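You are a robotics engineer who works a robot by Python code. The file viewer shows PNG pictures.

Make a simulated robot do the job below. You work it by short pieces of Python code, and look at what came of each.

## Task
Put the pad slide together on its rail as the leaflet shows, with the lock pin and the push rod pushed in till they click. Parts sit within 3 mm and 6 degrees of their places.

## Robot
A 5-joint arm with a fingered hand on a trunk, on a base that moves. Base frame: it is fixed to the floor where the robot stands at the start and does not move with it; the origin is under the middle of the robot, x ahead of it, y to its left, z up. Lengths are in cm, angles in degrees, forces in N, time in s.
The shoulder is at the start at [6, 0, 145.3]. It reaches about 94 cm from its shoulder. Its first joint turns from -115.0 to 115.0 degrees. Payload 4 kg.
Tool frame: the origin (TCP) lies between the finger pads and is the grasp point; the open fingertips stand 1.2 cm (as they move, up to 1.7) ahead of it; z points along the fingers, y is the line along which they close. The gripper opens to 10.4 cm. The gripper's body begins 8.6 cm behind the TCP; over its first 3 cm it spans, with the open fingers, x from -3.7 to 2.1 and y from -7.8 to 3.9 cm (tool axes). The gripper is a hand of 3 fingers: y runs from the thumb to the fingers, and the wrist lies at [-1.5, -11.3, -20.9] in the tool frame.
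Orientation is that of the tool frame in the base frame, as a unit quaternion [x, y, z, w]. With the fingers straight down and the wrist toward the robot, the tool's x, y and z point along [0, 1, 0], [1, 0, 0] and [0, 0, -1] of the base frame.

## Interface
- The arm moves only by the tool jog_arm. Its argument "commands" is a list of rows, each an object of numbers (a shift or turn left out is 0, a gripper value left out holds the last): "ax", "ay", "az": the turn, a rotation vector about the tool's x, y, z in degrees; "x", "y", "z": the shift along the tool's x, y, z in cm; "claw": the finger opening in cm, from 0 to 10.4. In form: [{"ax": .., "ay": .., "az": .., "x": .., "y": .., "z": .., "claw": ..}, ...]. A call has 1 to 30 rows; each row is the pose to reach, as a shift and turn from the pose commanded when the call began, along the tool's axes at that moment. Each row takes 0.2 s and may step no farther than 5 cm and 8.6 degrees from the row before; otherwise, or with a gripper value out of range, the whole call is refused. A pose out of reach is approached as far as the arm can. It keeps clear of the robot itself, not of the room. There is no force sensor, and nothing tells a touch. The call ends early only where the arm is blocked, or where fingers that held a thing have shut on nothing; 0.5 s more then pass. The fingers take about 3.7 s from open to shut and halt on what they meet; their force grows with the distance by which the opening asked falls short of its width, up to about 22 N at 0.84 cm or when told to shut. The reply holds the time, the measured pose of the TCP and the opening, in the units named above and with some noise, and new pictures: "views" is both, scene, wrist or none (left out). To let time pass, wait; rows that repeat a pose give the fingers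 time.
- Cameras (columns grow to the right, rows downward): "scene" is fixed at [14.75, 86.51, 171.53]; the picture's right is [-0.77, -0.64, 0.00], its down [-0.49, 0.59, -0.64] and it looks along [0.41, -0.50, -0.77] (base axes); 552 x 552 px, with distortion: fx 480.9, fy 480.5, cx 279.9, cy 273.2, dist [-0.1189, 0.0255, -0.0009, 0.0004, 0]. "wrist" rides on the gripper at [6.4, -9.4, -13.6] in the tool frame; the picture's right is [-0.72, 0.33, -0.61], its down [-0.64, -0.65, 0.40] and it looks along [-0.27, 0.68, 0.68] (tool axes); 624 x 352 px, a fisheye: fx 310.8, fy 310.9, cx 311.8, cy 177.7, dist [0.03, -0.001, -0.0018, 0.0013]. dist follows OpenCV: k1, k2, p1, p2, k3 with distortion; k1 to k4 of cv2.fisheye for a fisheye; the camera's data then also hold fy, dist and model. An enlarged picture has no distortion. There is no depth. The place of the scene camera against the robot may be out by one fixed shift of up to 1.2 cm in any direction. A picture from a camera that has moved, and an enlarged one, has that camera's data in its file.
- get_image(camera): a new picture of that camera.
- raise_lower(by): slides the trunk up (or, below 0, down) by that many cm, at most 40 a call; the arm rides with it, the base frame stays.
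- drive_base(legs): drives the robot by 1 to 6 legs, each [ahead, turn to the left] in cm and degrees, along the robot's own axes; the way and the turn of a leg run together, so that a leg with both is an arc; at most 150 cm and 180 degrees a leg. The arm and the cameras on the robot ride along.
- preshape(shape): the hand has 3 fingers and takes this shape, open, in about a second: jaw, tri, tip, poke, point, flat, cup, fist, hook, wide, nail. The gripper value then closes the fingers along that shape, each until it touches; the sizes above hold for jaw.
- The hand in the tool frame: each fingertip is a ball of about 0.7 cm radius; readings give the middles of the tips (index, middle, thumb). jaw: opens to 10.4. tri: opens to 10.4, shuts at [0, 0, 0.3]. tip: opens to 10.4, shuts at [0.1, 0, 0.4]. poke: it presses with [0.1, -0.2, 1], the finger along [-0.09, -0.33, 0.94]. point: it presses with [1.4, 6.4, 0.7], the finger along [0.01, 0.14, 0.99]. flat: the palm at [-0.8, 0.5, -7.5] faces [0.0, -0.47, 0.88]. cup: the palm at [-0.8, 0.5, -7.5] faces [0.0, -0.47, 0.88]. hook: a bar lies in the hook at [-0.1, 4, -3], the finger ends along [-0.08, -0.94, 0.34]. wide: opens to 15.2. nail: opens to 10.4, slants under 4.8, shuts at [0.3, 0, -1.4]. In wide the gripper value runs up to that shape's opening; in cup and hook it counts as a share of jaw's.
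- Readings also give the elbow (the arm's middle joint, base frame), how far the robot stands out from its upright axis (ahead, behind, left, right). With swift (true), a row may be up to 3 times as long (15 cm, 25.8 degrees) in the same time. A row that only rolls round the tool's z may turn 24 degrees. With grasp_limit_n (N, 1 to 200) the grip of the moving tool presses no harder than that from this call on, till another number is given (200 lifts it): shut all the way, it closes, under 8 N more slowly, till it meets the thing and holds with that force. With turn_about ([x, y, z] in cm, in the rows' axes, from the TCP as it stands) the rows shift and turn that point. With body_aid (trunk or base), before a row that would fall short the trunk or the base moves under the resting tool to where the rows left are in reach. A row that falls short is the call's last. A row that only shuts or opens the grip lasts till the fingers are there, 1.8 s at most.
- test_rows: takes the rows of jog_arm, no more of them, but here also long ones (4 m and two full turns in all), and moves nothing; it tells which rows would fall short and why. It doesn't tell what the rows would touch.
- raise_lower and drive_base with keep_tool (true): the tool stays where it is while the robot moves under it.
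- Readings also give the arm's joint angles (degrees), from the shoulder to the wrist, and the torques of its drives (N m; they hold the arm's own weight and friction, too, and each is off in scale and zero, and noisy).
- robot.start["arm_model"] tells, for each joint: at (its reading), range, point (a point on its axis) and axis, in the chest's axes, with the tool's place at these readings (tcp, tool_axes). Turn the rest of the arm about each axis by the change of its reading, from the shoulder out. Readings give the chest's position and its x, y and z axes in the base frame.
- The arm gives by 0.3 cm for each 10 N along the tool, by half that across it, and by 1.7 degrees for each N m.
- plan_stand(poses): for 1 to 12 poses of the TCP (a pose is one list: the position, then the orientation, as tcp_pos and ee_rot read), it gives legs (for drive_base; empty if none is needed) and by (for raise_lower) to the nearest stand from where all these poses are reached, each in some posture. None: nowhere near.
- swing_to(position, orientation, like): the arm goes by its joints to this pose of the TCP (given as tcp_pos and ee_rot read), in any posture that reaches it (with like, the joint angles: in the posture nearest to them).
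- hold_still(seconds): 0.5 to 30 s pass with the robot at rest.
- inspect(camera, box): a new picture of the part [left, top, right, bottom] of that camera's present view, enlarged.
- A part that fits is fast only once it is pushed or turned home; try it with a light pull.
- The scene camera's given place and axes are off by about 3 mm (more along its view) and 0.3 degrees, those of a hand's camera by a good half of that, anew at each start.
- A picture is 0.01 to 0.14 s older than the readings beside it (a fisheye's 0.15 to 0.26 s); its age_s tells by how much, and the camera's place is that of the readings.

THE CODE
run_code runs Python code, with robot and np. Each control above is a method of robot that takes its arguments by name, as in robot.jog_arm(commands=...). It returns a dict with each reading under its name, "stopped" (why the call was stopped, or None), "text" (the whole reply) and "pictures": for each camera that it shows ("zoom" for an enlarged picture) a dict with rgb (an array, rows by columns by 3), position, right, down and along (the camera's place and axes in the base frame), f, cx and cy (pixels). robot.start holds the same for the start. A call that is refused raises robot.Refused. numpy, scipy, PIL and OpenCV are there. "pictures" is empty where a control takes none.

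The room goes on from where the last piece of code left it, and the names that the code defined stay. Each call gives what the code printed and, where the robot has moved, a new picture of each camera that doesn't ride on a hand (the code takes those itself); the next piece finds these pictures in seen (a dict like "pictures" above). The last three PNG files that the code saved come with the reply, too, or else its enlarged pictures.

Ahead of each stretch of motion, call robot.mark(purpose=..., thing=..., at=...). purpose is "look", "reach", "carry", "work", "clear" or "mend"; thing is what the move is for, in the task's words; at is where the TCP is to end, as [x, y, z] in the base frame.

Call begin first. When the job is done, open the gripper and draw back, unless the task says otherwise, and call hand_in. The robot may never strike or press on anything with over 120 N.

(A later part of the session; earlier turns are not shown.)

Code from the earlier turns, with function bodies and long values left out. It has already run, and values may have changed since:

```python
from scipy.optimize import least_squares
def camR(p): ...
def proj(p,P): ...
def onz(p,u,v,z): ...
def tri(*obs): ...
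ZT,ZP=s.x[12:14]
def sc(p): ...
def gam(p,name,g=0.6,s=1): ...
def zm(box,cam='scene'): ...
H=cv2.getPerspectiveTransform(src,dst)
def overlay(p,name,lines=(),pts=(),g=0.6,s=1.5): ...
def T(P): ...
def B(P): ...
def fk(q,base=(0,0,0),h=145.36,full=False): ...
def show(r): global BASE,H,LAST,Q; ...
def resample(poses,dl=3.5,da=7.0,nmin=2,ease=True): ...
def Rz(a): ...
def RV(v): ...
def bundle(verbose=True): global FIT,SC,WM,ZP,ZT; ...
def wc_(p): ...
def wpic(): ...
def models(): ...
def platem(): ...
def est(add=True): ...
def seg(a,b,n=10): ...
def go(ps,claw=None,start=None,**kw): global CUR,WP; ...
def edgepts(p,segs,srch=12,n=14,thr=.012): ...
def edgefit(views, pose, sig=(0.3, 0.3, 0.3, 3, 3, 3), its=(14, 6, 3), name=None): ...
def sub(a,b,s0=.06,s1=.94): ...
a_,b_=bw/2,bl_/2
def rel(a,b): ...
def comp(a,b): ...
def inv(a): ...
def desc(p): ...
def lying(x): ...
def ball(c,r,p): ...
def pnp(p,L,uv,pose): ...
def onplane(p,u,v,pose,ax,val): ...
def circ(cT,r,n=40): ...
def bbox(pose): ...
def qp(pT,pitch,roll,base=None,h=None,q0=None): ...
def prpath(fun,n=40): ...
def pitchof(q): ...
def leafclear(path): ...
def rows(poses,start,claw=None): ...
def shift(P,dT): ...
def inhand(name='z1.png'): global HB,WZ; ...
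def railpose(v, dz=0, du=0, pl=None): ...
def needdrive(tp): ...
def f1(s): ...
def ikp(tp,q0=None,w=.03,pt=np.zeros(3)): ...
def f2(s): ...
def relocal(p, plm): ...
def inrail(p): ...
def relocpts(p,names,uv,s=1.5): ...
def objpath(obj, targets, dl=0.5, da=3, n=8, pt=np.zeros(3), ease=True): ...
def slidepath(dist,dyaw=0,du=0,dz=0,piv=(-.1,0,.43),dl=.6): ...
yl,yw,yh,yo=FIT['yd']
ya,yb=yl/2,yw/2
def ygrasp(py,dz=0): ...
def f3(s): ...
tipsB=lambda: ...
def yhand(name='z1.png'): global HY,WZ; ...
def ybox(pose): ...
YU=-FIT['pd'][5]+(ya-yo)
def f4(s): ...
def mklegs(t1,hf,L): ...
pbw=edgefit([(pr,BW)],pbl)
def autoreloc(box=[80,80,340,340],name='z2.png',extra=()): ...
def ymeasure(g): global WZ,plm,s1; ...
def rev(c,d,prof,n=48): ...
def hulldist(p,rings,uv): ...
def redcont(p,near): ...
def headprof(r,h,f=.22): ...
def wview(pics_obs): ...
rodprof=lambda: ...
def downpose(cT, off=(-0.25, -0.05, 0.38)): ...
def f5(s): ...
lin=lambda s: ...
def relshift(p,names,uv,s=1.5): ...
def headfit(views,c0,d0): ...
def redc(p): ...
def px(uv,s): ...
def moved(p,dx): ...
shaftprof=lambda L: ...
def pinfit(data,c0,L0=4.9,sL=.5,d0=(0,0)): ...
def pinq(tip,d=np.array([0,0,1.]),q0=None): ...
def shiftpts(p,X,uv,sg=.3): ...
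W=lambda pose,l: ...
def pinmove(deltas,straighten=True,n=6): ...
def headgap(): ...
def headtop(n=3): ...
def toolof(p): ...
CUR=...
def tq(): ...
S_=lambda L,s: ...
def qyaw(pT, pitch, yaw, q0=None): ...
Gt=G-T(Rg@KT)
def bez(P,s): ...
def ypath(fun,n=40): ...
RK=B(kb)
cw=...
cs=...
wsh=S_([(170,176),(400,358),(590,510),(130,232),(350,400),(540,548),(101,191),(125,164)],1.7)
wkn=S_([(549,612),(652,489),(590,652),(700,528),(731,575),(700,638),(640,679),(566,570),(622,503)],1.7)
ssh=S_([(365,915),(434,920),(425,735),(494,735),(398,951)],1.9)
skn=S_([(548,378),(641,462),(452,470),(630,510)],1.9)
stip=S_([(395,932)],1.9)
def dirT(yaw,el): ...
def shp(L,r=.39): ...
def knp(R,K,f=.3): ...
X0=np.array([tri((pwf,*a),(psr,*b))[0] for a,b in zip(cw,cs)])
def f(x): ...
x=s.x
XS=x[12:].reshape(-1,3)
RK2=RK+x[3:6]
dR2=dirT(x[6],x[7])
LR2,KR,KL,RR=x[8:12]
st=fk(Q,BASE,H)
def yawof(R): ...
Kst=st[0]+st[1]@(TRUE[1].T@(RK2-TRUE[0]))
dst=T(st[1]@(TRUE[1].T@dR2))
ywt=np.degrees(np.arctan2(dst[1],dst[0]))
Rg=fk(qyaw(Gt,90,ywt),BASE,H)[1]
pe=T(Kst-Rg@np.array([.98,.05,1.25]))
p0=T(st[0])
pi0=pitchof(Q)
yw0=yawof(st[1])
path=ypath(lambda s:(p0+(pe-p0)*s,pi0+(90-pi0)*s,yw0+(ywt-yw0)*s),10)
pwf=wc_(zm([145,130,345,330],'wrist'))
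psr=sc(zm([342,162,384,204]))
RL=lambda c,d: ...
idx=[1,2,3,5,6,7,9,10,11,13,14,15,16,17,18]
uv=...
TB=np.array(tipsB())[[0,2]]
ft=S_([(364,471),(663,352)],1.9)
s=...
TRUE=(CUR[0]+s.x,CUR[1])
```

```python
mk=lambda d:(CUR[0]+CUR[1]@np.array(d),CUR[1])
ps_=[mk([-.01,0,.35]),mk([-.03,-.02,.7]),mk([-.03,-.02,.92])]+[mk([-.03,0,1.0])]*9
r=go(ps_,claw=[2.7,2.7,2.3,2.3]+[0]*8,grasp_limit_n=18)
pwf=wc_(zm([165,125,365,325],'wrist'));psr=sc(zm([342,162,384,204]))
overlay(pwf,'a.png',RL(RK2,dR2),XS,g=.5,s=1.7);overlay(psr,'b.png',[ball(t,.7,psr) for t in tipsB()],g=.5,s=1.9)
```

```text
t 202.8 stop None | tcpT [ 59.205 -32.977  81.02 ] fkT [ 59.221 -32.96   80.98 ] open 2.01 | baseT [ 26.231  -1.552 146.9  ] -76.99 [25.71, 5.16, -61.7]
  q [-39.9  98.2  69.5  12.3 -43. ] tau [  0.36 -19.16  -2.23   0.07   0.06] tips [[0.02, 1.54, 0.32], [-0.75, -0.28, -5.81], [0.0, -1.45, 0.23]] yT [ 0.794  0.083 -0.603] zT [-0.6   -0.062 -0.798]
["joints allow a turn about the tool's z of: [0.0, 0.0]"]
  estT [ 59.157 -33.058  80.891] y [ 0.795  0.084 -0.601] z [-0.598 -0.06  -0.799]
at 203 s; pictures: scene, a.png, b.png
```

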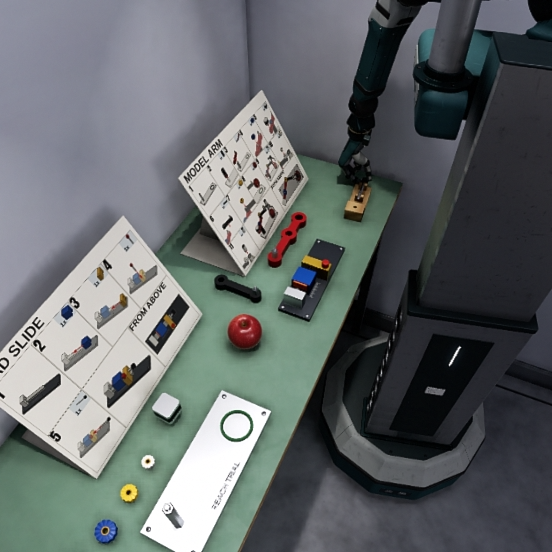

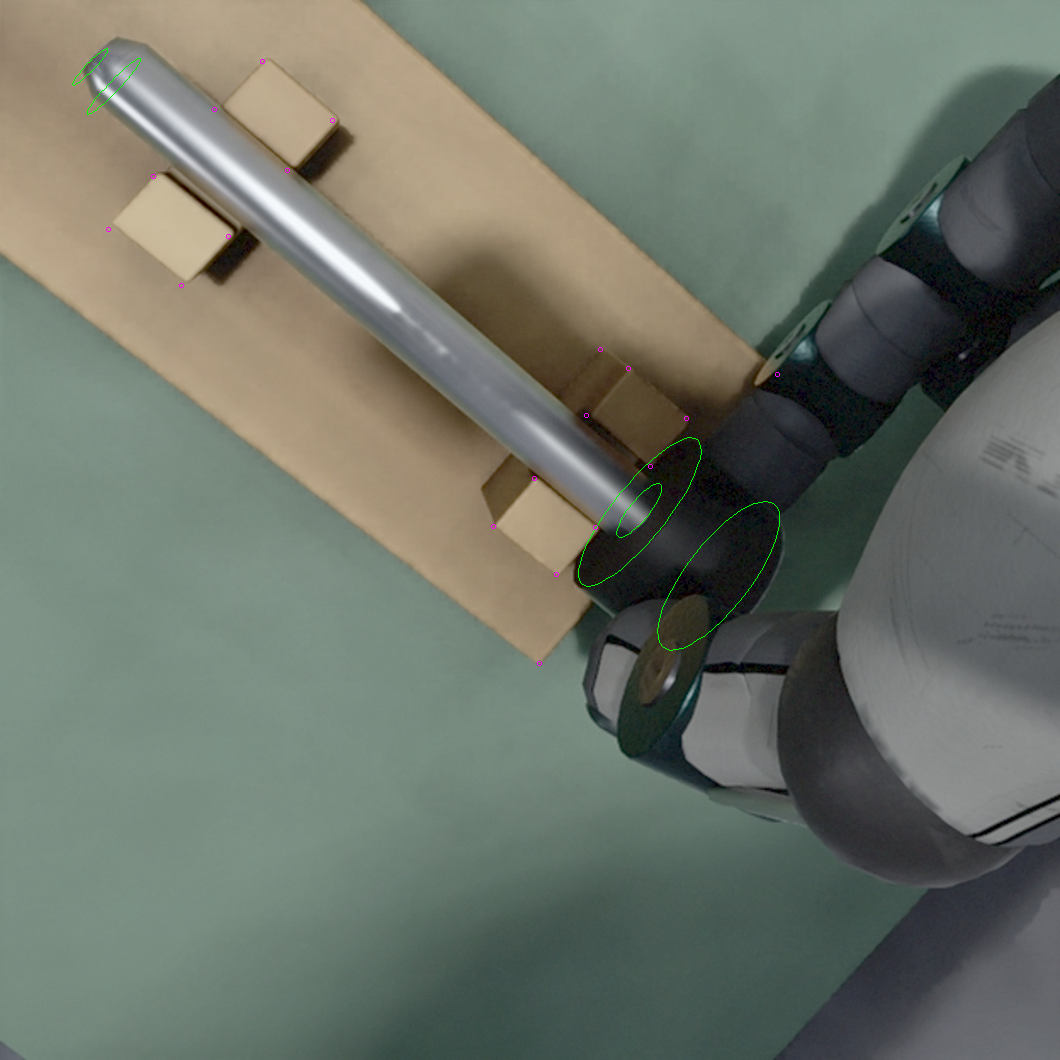

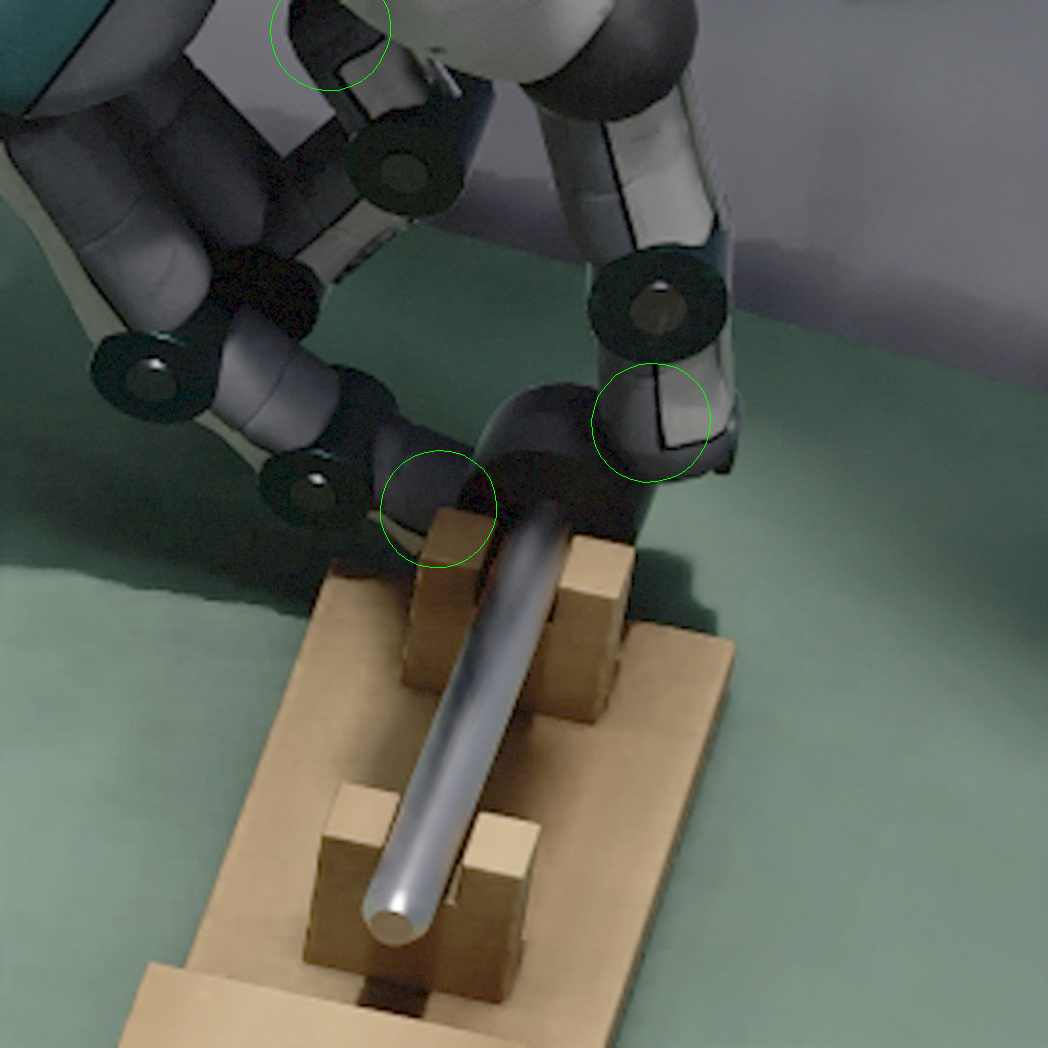

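```python
robot.mark(purpose='carry',thing='push rod',at=[float(v) for v in railpose(-10.6,3.1,.15)[0]])
pwg=pwf
r=go([shift(CUR,[0,0,z]) for z in [.25,.7,1.3]])
pwf=wc_(zm([165,125,365,325],'wrist'));psr=sc(zm([342,162,384,204]))
gam(pwf,'a.png',.5,1.7);overlay(psr,'b.png',[ball(t,.7,psr) for t in tipsB()],g=.5,s=1.9)
```

```text
t 203.8 stop None | tcpT [ 58.915 -33.053  82.36 ] fkT [ 59.068 -32.942  82.277] open 2.01 | baseT [ 26.231  -1.552 146.9  ] -76.99 [25.71, 5.16, -61.7]
  q [-39.8  95.7  72.8  11.5 -43.1] tau [ -0.12 -19.35  -2.45   0.21   0.1 ] tips [[0.02, 1.54, 0.32], [-0.75, -0.28, -5.81], [0.0, -1.45, 0.23]] yT [ 0.794  0.083 -0.603] zT [-0.6   -0.062 -0.798]
["joints allow a turn about the tool's z of: [0.0, 0.0]"]
  estT [ 58.848 -33.022  82.341] y [ 0.794  0.083 -0.602] z [-0.598 -0.062 -0.799]
at 204 s; pictures: scene, a.png, b.png
```

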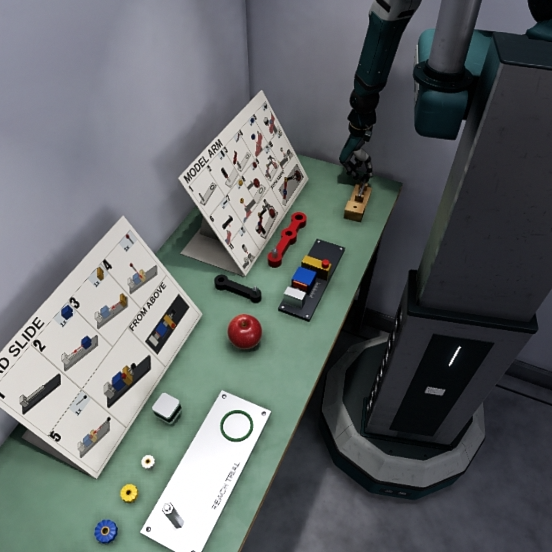

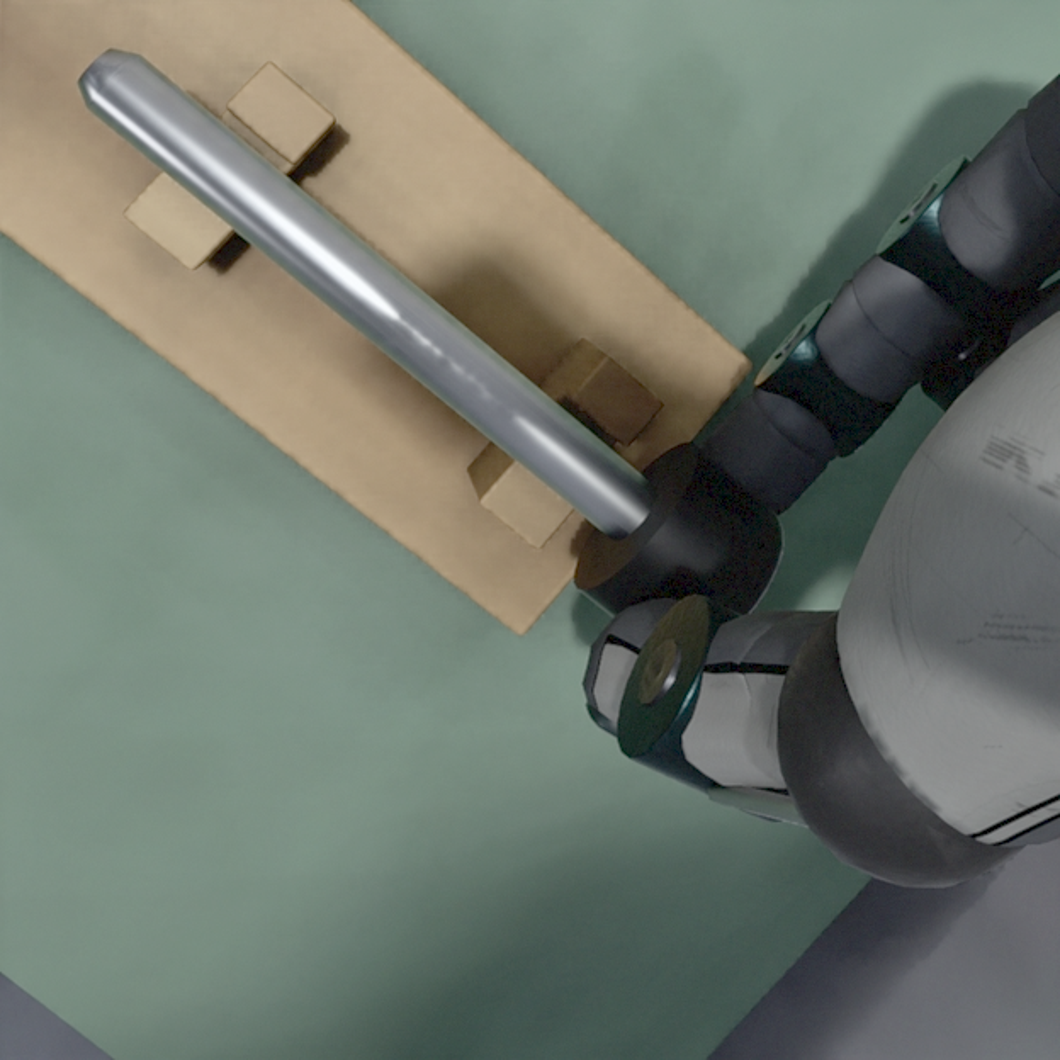

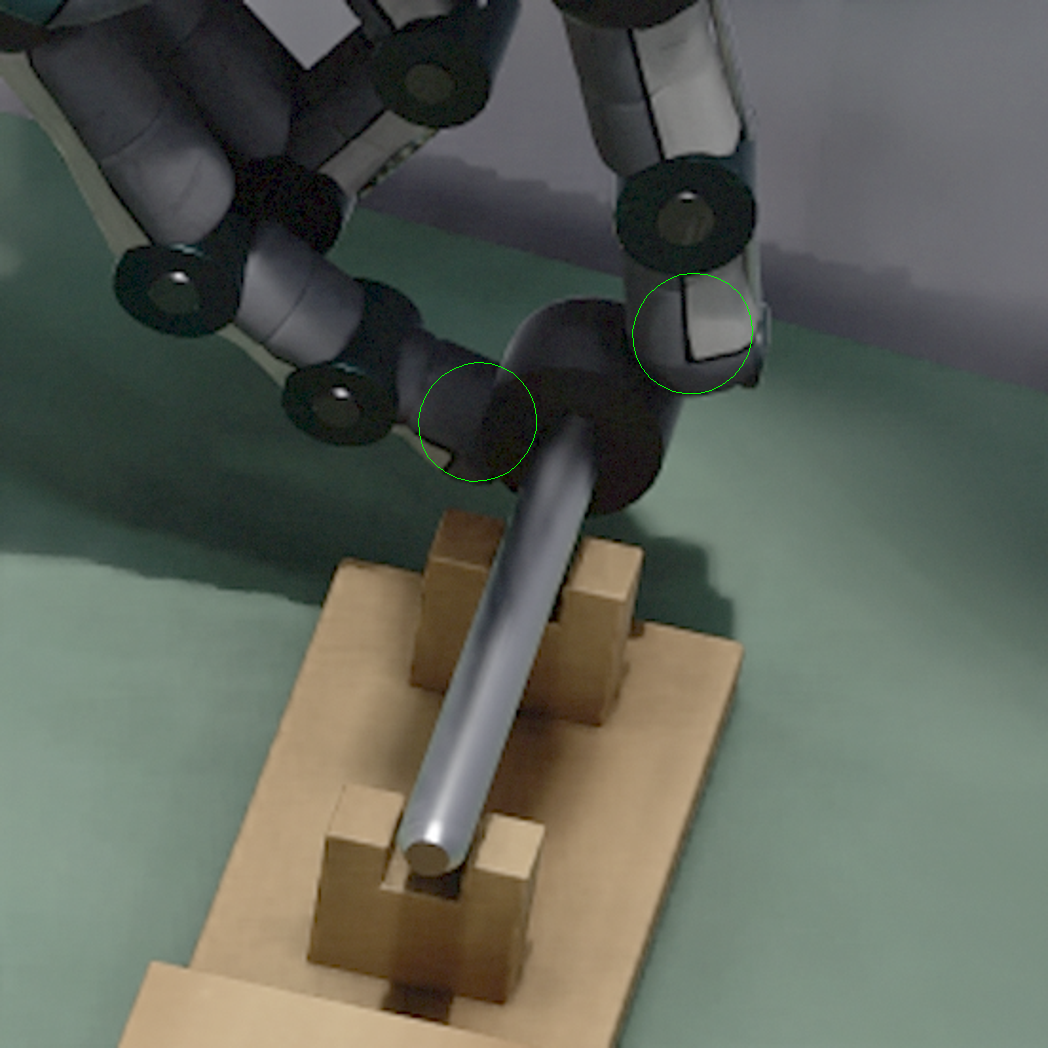

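```python
def rodfit(pw_,ps_,wsh,wkn,ssh,skn,stip,ft,c0,yaw0,sd=.2):
    TB=np.array(tipsB())[[0,2]]
    def f(x):
        dl=x[:3];p_=moved(pw_,-dl);c=c0+x[3:6];d=dirT(x[6],x[7]);r=[dl/sd,[x[7]/10]]
        sh=rev(c,d,shp(LR2,RR));kn=rev(c,d,knp(KR,KL))
        r+=[hulldist(p_,sh,wsh),hulldist(p_,kn,wkn)]
        if len(ssh):r.append(hulldist(ps_,sh,ssh))
        if len(skn):r.append(hulldist(ps_,kn,skn))
        if len(stip):r.append((proj(ps_,c+d*LR2)-stip).ravel())
        return np.concatenate(r)
    s=least_squares(f,np.r_[np.zeros(6),yaw0,0]);x=s.x;c=c0+x[3:6];d=dirT(x[6],x[7])
    print('dl',T(x[:3]),'knob',T(c),'tip',T(c+d*LR2),x[6:],'sd',np.sqrt(np.diag(np.linalg.inv(s.jac.T@s.jac))),'res',np.abs(s.fun).max().round(1))
    return x[:3],c,d
wsh=S_([(190,95),(400,272),(620,453),(130,147),(350,325),(560,497),(80,82),(109,49)],1.7);wkn=S_([(575,582),(692,443),(600,606),(585,545),(665,454),(783,545),(765,597)],1.7)
ssh=S_([(398,842),(467,850),(462,640),(535,640),(430,876)],1.9);skn=S_([(585,298),(505,355),(676,420),(600,514),(655,480)],1.9);stip=S_([(427,857)],1.9)
dl,rc_,rd_=rodfit(pwf,psr,wsh,wkn,ssh,skn,stip,None,RK2+[0,0,1.3],95.)
TRUE=(CUR[0]+dl,CUR[1]);KTl=TRUE[1].T@(rc_-TRUE[0]);DTl=TRUE[1].T@rd_;print(KTl,DTl)
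overlay(moved(pwf,-dl),'a.png',RL(rc_,rd_),s=1.4);overlay(psr,'b.png',RL(rc_,rd_),s=1.4)
```

```text
dl [ 0.048  0.072 -0.067] knob [ 58.538 -31.941  81.976] tip [ 57.85  -24.182  81.895] [95.067 -0.597] sd [0.07  0.139 0.124 0.069 0.138 0.122 0.089 0.205] res 1.7
[ 1.04  -0.021  0.39 ] [ 1.     0.019 -0.001]
at 204 s; pictures: a.png, b.png
```

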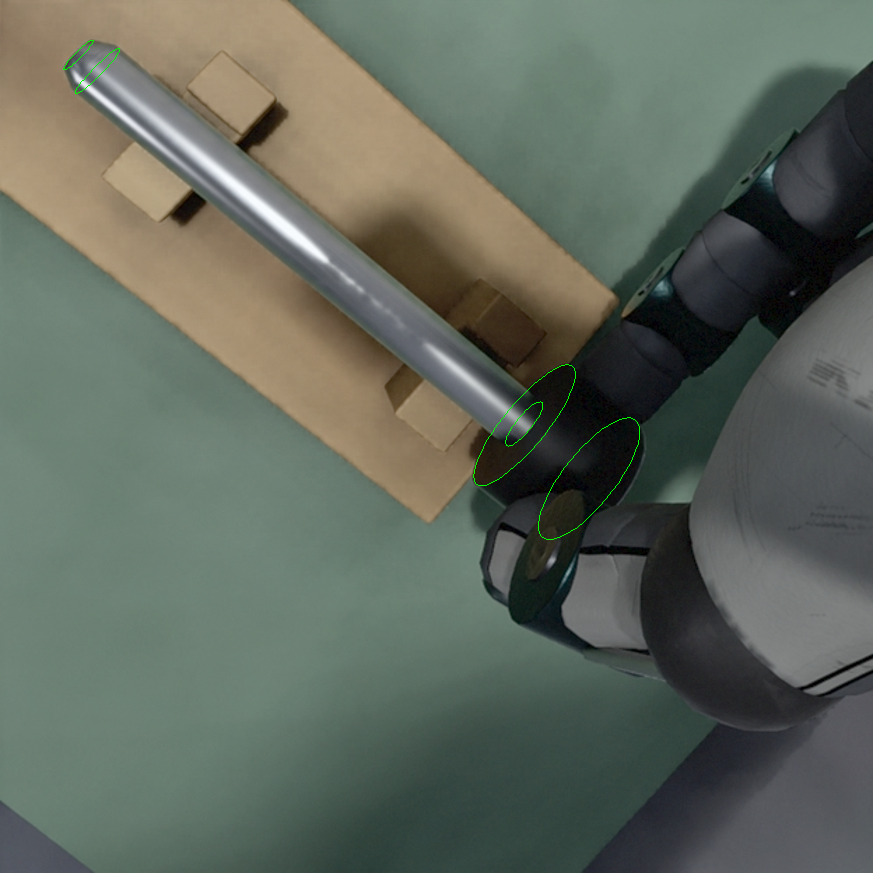

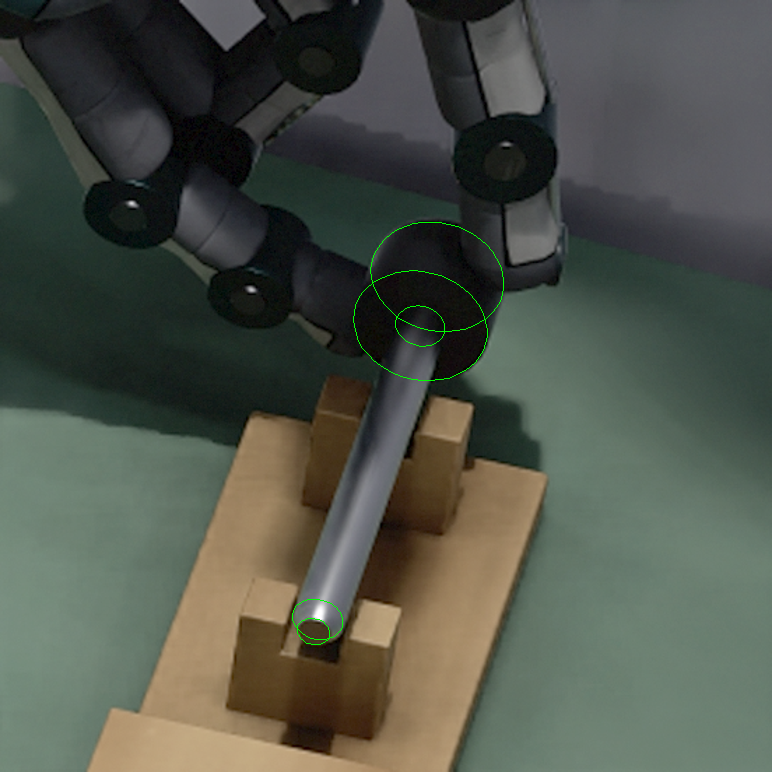

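```python
st=fk(Q,BASE,H);p0=T(st[0]);pi0=pitchof(Q);yw0=yawof(st[1])
d0=T(st[1]@DTl);off=np.degrees(np.arctan2(d0[1],d0[0]))-yw0;ywt=89.6-off
Re=fk(qyaw([60.8,-6.5,82.5],90,ywt),BASE,H)[1]
pe=T(railpose(-3.0,3.05)[0]-Re@(KTl+DTl*LR2));print(pe,ywt)
path=ypath(lambda s:(bez([p0,p0+[0,0,4],p0+[1,8,3],pe+[0,-7,3.5],pe],s),pi0+(90-pi0)*s,yw0+(ywt-yw0)*s))
rs=resample(path,2.4,4.5);print(np.array([T(p) for p,_ in rs]).round(1));tr=robot.test_rows(commands=rows(rs,st))['text'];print(tr)
if tr.startswith('every row'):
    r=go(rs,start=st)
    plm=autoreloc([40,10,300,270]);M=comp(railpose(-6),inv(plm));TRUE=comp(M,CUR);print('true tcp',T(TRUE[0]))
    pwf=relocal(wc_(zm([125,85,365,325],'wrist')),plm);psr=sc(zm([302,228,352,278]))
    rc_=TRUE[0]+TRUE[1]@KTl;rd_=TRUE[1]@DTl
    overlay(pwf,'a.png',RL(rc_,rd_),g=.5,s=1.7);overlay(psr,'b.png',RL(rc_,rd_),g=.5,s=1.9)
```

```text
[60.944 -6.669 82.625] 90.50572949006984
  qmin [-75.836  88.336  72.8    -0.975 -43.1  ] qmax [-39.8    95.7    91.211  11.5    -1.665]
[[ 59.1 -32.8  83.1]
 [ 59.2 -31.6  84.3]
 [ 59.5 -29.5  85. ]
 [ 59.7 -27.2  85.2]
 [ 59.9 -24.9  85.4]
 [ 60.1 -22.6  85.4]
 [ 60.3 -20.3  85.3]
 [ 60.5 -18.   85.2]
 [ 60.6 -15.7  84.9]
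 [ 60.7 -13.5  84.6]
 [ 60.8 -11.2  84.2]
 [ 60.9  -9.   83.6]
 [ 60.9  -7.4  83. ]
 [ 60.9  -6.7  82.6]]
every row is in reach
fingertips at the last pose, as now bent (base frame): [[61.6, 9.8, 81.5], [63.9, 9.6, 87.5], [59.3, 9.2, 83.4]]
t 207.0 stop None | tcpT [60.999 -6.542 82.69 ] fkT [61.152 -6.494 82.629] open 2.01 | baseT [ 26.243  -1.545 146.9  ] -76.99 [25.71, 5.15, -61.7]
  q [-76.1  92.5  88.3  -1.1  -1.4] tau [  0.22 -17.44  -0.16  -0.06   0.02] tips [[0.02, 1.54, 0.32], [-0.75, -0.28, -5.81], [0.0, -1.45, 0.23]] yT [ 0.802  0.007 -0.598] zT [-0.598 -0.005 -0.802]
["joints allow a turn about the tool's z of: [0.0, 0.0]"]
  estT [60.892 -6.596 82.641] y [ 0.801  0.006 -0.599] z [-0.599 -0.004 -0.801]
  edgefit [ 0.082  0.352 -0.116  0.055  0.064  0.034] sd [0.026 0.028 0.05  0.136 0.138 0.131] med 0.23 71
true tcp [60.845 -6.874 82.776]
at 207 s; pictures: scene, z2.png, a.png, b.png
```

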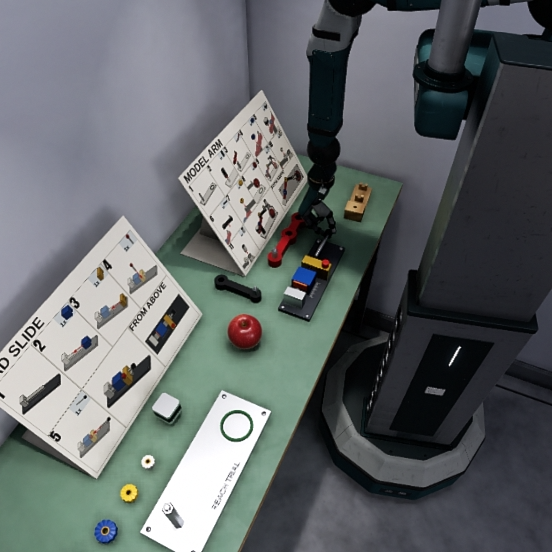

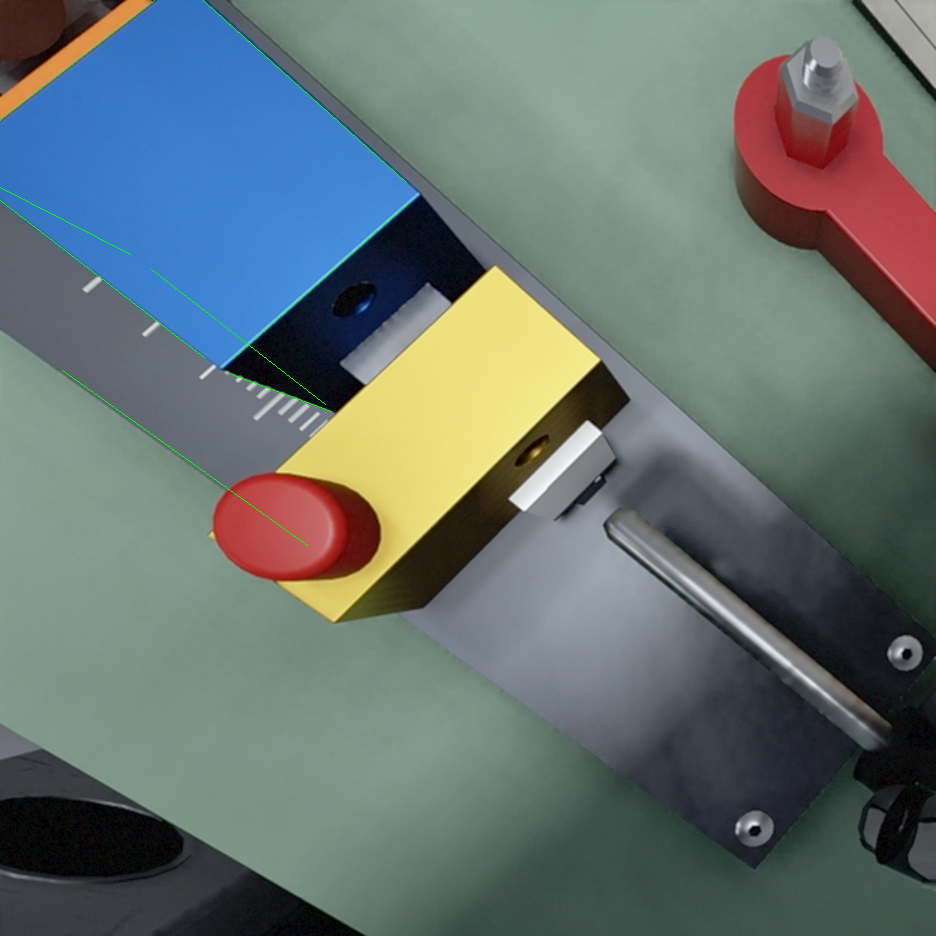

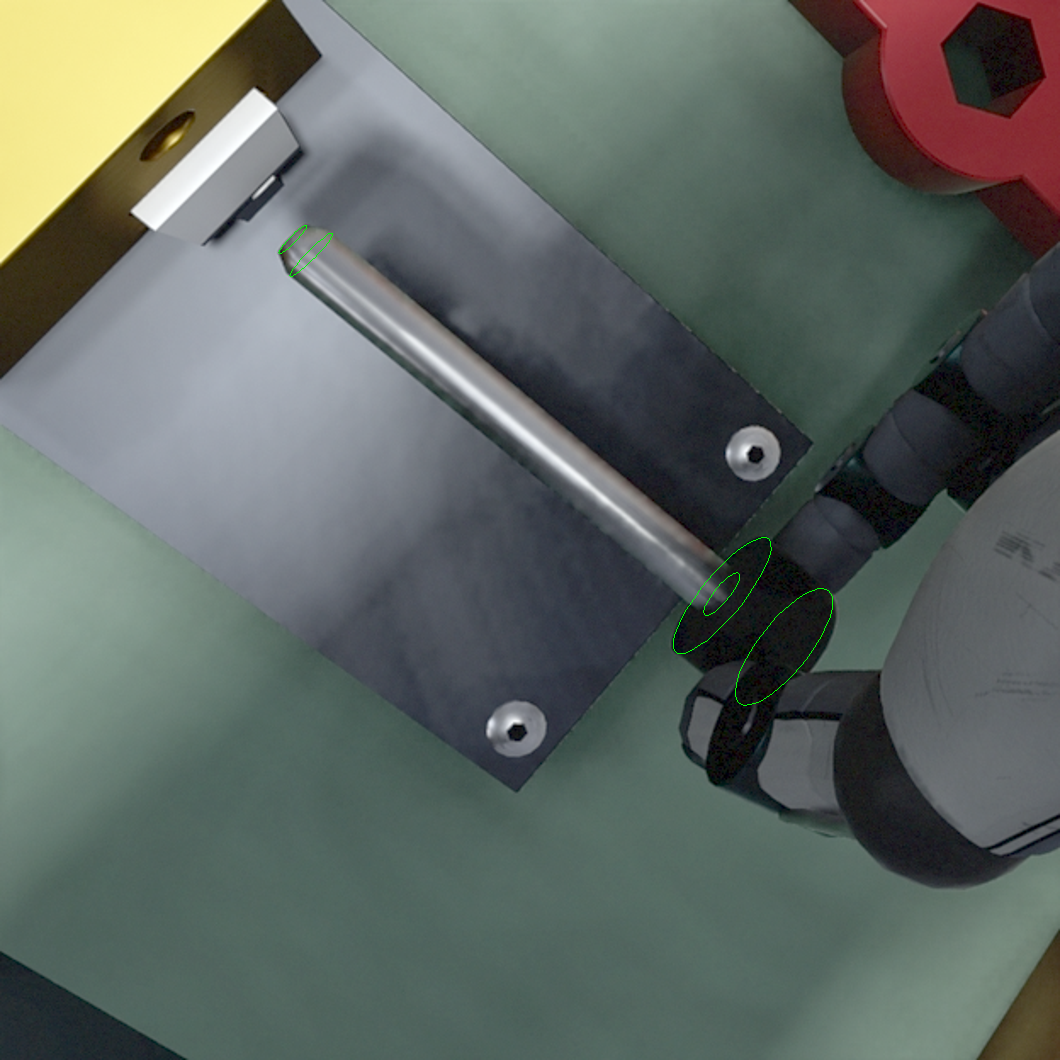

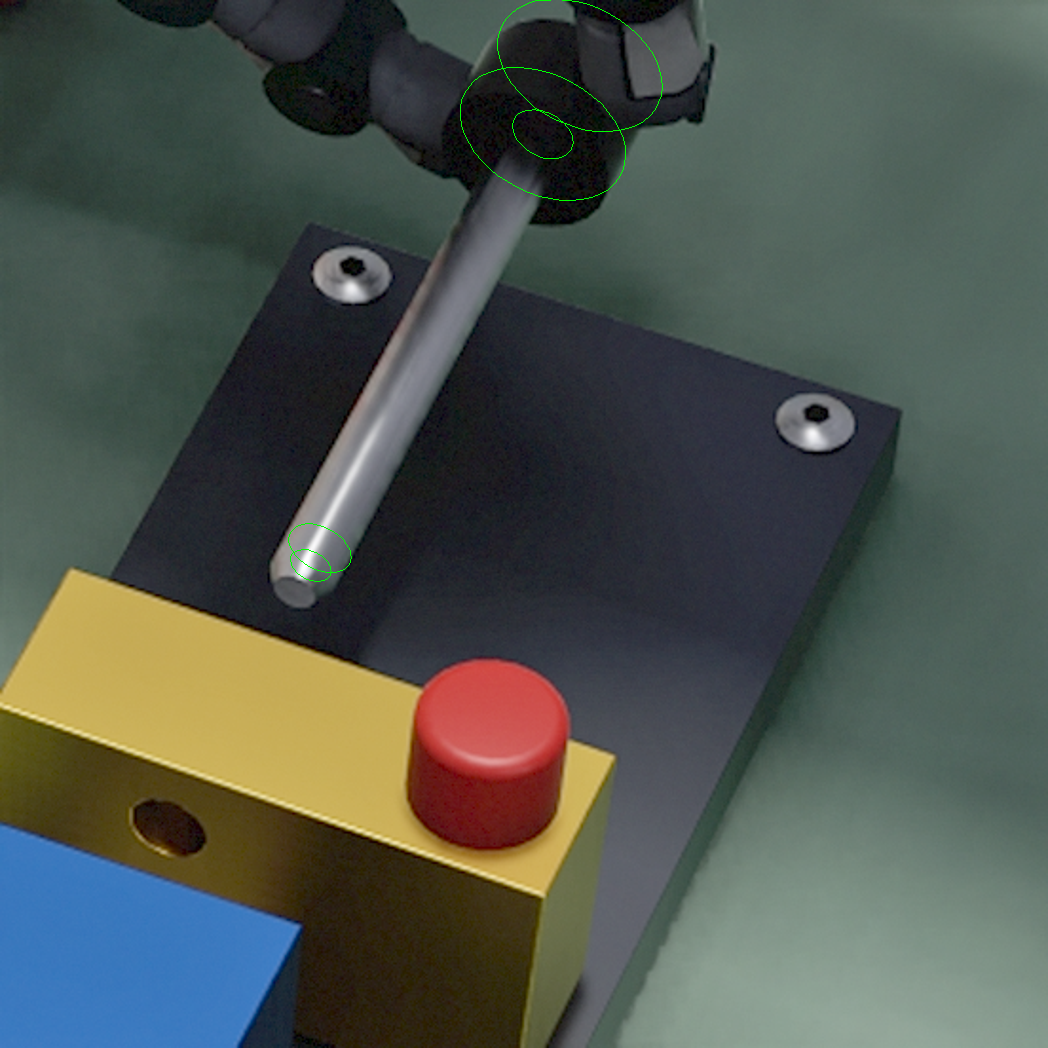

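```python
pwa=wc_(zm([95,55,225,185],'wrist'));pwb=wc_(zm([165,125,335,295],'wrist'));psa=sc(zm([296,230,352,286]))
gam(pwa,'a.png',.55,1.7);gam(pwb,'b.png',.5,1.7);gam(psa,'c.png',.5,1.9)
```

```text
at 207 s; pictures: a.png, b.png, c.png
```

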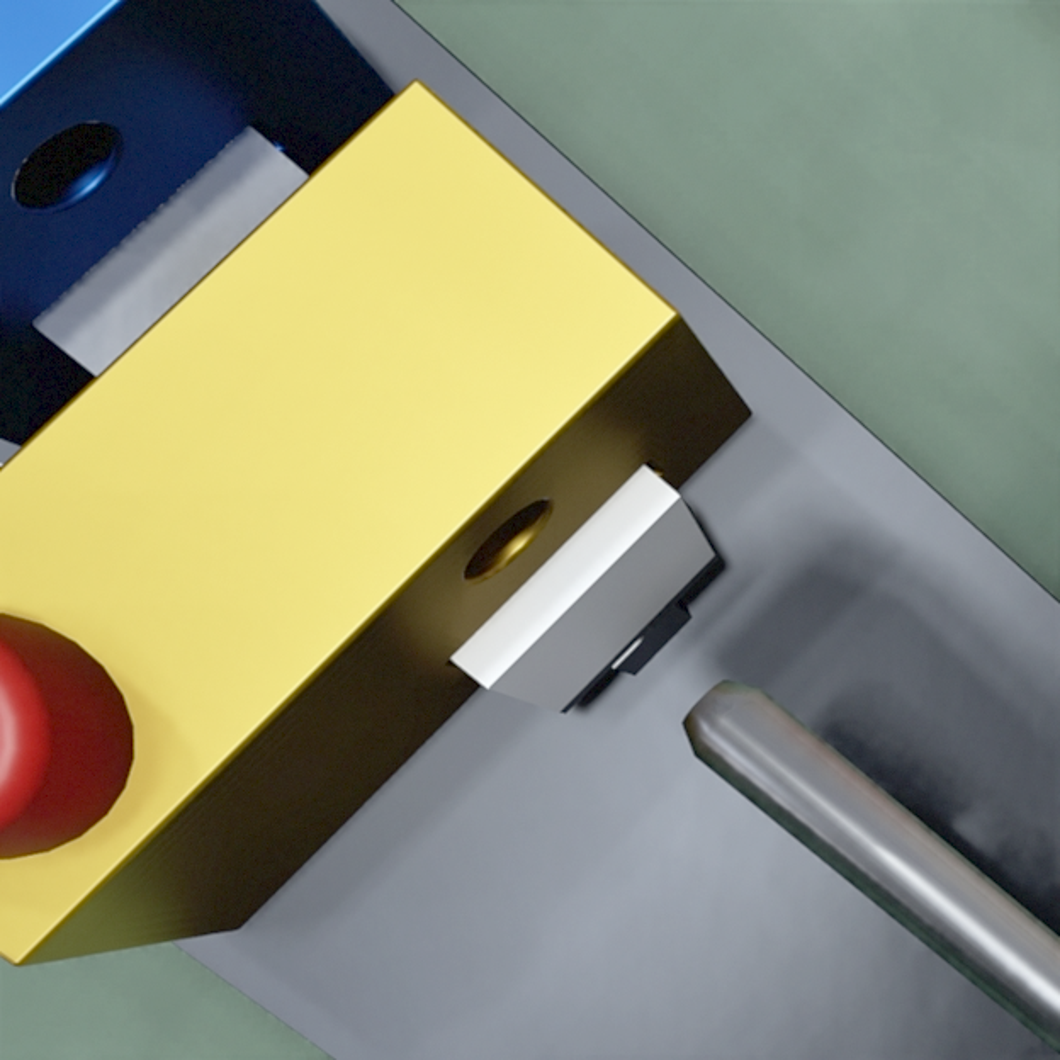

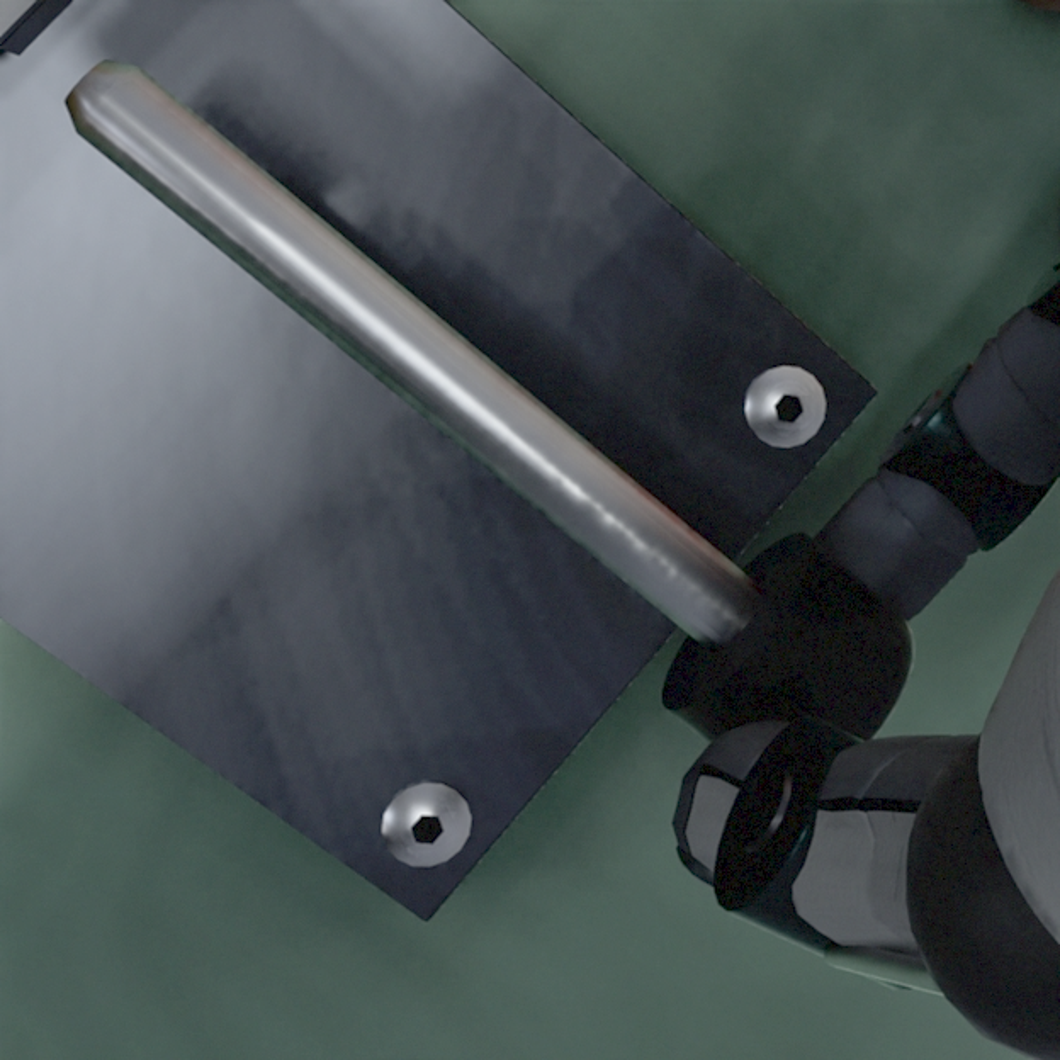

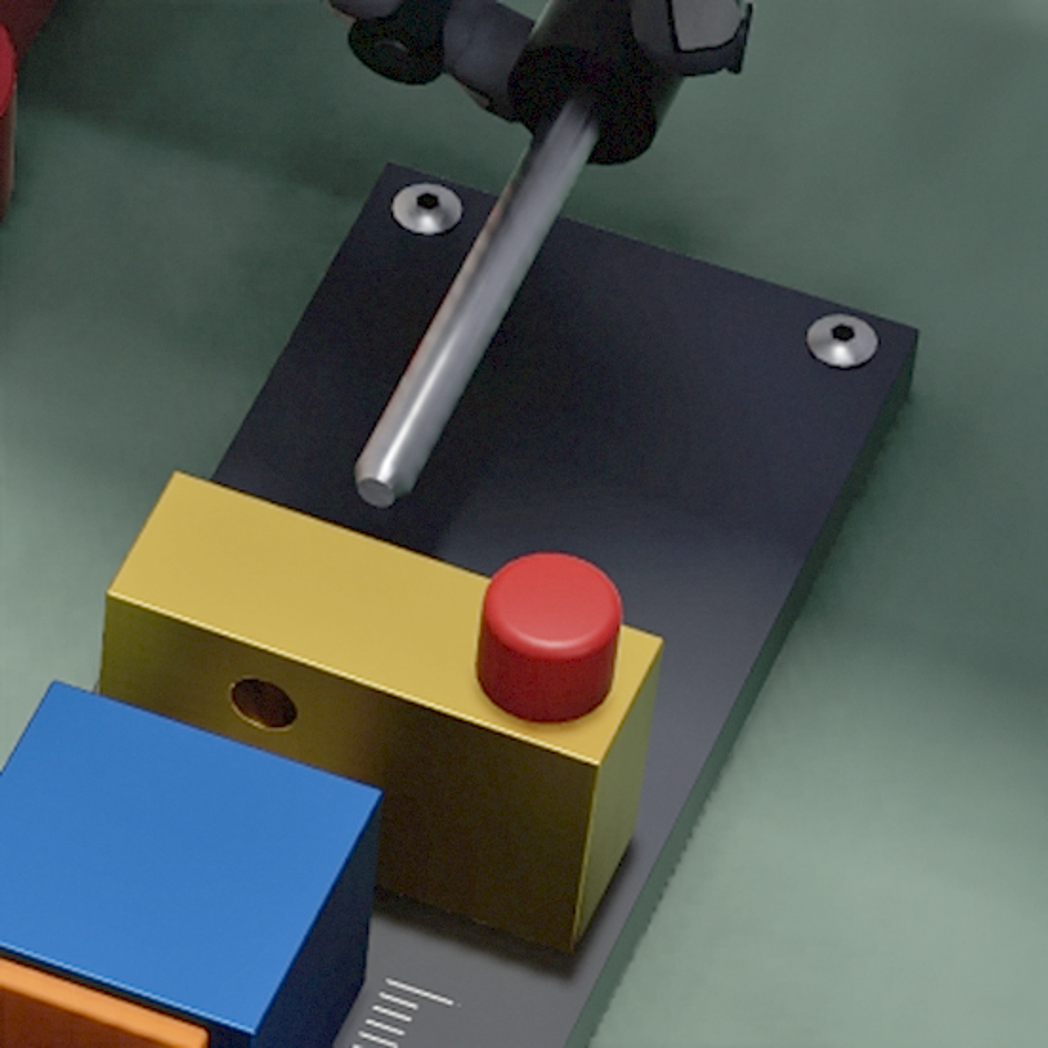

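```python
def camadj(p,x):
    q=dict(p);q['position']=p['position']+x[:3];q['right'],q['down'],q['along']=(RV(x[3:6])@camR(p)).T;return q
ua=S_([(416,79),(680,315),(17,966),(752,413),(240,929),(508,540)],1.7);ut=S_([(703.5,701.5)],1.7)
ub=S_([(878,391),(428,921),(789,408),(427,829)],1.7)
wsh=S_([(200,115),(450,322),(700,533),(130,178),(380,378),(650,603),(66,101),(106,60)],1.7);wkn=S_([(664,703),(805,534),(912,655),(700,733)],1.7)
uc=S_([(176,471),(107,594),(599,764),(664,638),(573,951),(264,703)],1.9);ud=S_([(389,162),(919,329),(428,201),(843,332)],1.9)
ssh=S_([(357,462),(420,474),(480,235),(531,260)],1.9);stip=S_([(377,491)],1.9);skn=S_([(610,164),(657,125),(510,85),(675,90)],1.9)
PX0=np.array([onz(psa,*u,z) for u,z in zip(ud,[ZP,ZP,ZP+.2,ZP+.2])]);y0=railpose(-.03,.09,YU)
def unp(x):
    yp=(y0[0]+y0[1]@x[6:9],y0[1]@RV(x[9:12]));a,b,h=np.array([ya,yb,yh])+x[12:15];hx,hz=x[15:17];c=rc_+x[17:20];d=dirT(x[20],x[21]);L=x[22];return yp,a,b,h,hx,hz,c,d,L,PX0+x[23:].reshape(4,3)
def f(x):
    yp,a,b,h,hx,hz,c,d,L,PX=unp(x);A=camadj(pwa,x);Bb=camadj(pwb,x);Y=lambda P:yp[0]+np.array(P)@yp[1].T
    sh=rev(c,d,shp(L,RR));kn=rev(c,d,knp(KR,KL))
    return np.r_[(proj(A,Y([[a,b,h],[a,-b,h],[-a,-b,h],[a,-b,0],[-a,-b,0],[hx,-b,hz]]))-ua).ravel(),(proj(psa,Y([[a,-b,h],[a,b,h],[-a,b,h],[-a,-b,h],[-a,b,0],[hx,b,hz]]))-uc).ravel()*1.5,
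      (proj(Bb,PX)-ub).ravel(),(proj(psa,PX)-ud).ravel()*1.5,(PX[:2,2]-ZP)/.03,(proj(A,c+d*L)-ut).ravel(),(proj(psa,c+d*L)-stip).ravel()*1.5,
      hulldist(Bb,sh,wsh),hulldist(Bb,kn,wkn),hulldist(psa,sh,ssh),hulldist(psa,kn,skn),x[:3]/.3,x[3:6]/.25,x[6:12]/[.1,.1,.04,.4,.4,.7],x[12:15]/.04,(L-7.75)/.1]
x0=np.zeros(35);x0[15:17]=1.15,2.79;x0[20]=89.6;x0[22]=7.75
s=least_squares(f,x0);x=s.x;print(np.abs(s.fun).max(),s.fun.std(),'cam',T(x[:3]),x[3:6])
yp,a,b,h,hx,hz,c,d,L,PX=unp(x);RP=railpose(0);IR=lambda P:(P-RP[0])@RP[1]
HR=yp[0]+yp[1]@[hx,-b,hz];HF=yp[0]+yp[1]@[hx,b,hz]
print('yellow',inrail(yp),a,b,h,hx,hz);print('hole rear',IR(HR),'front',IR(HF));print('knob',IR(c),'tip',IR(c+d*L),x[20:23])
A=camadj(pwa,x);print('blue hole',onplane(A,*S_([(67,166)],1.7)[0],RP,1,4.92-a_),onplane(A,*S_([(67,166)],1.7)[0],RP,1,4.92-b_),inrail(pbw))
Rc_=RV(x[3:6]);TRUE=(pwa['position']+x[:3]+Rc_@(CUR[0]-pwa['position']),Rc_@CUR[1]);KT2=TRUE[1].T@(c-TRUE[0]);DT2=TRUE[1].T@d;print(T(TRUE[0]),KT2,DT2)
YP,YD,LR3,PXR=yp,(a,b,h,hx,hz),L,PX;RC,RD=c,d
```

```text
3.1740817216739714 0.9672678645135375 cam [ 0.226 -0.197 -0.063] [-0.256  0.515  0.31 ]
yellow (array([-1.125, -0.033,  0.108]), array([-0.093, -0.888, -0.017])) 3.4195815108279146 1.175019061903837 3.8612197954672745 1.153875234715259 2.7951255921205655
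hole rear [-0.015 -1.204  2.923] front [-0.014  1.146  2.919]
knob [  0.041 -10.942   2.942] tip [ 0.008 -3.102  2.782] [89.846 -1.172  7.841]
blue hole [0.045 2.645 3.13 ] [0.033 2.748 2.921] (array([-0.018,  4.917,  0.187]), array([-0.076, -0.157, -0.308]))
[60.988 -6.829 82.597] [1.049 0.08  0.52 ] [1.    0.024 0.006]
at 207 s; pictures: none, as the robot has not moved
```

```python
HB=[300,212,344,256];sref=sc(zm(HB));TRUE0=TRUE
a,b,h,hx,hz=YD
YW=[sub([a,b,h],[a,-b,h]),sub([a,-b,h],[-a,-b,h]),sub([a,b,h],[-1,b,h]),sub([a,-b,h],[a,-b,0]),sub([-a,-b,h],[-a,-b,0]),sub([-a,-b,0],[-.5,-b,0])]
def rodmove(dv,du=0,dz=0,dyaw=0,dl=.7,early=1.):
    st=fk(Q,BASE,H);c0=st[0]+st[1]@KT2;out=[]
    for s in np.linspace(0,1,21):
        k_=min(1,s/early);R=Rz(dyaw*k_)@st[1];c=c0+RP[1]@[du*k_,dv*s,dz*k_]
        q,e=ikp((c-R@KT2,R),pt=KT2,w=.1);out.append(fk(q,BASE,H))
    print('  end err',e,q);return st,resample(out,dl,3)
st,rs=rodmove(1.55,-.02,.14,early=.7,dl=.6)
r=go(rs,start=st)
pwa2=wc_(zm([125,85,235,195],'wrist'));s2_=sc(zm(HB))
gam(pwa2,'a.png',.55,1.7);gam(sref,'b.png',.5,1.6);gam(s2_,'c.png',.5,1.6)
```

```text
end err [ 0.    -0.     0.     0.012  0.004  0.   ] [-78.493  92.26   88.576  -1.136   0.993]
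t 208.0 stop None | tcpT [61.049 -5.136 82.74 ] fkT [61.152 -4.973 82.689] open 2.01 | baseT [ 26.241  -1.513 146.9  ] -76.99 [25.71, 5.16, -61.7]
  q [-78.4  92.4  88.4  -1.1   0.9] tau [  0.22 -18.02  -0.27  -0.01   0.11] tips [[0.02, 1.54, 0.32], [-0.75, -0.28, -5.81], [0.0, -1.45, 0.23]] yT [ 0.801  0.009 -0.599] zT [-0.599 -0.007 -0.801]
["joints allow a turn about the tool's z of: [0.0, 0.0]"]
  estT [60.96  -5.052 82.644] y [ 0.801  0.007 -0.598] z [-0.598 -0.005 -0.801]
at 208 s; pictures: scene, a.png, b.png, c.png
```

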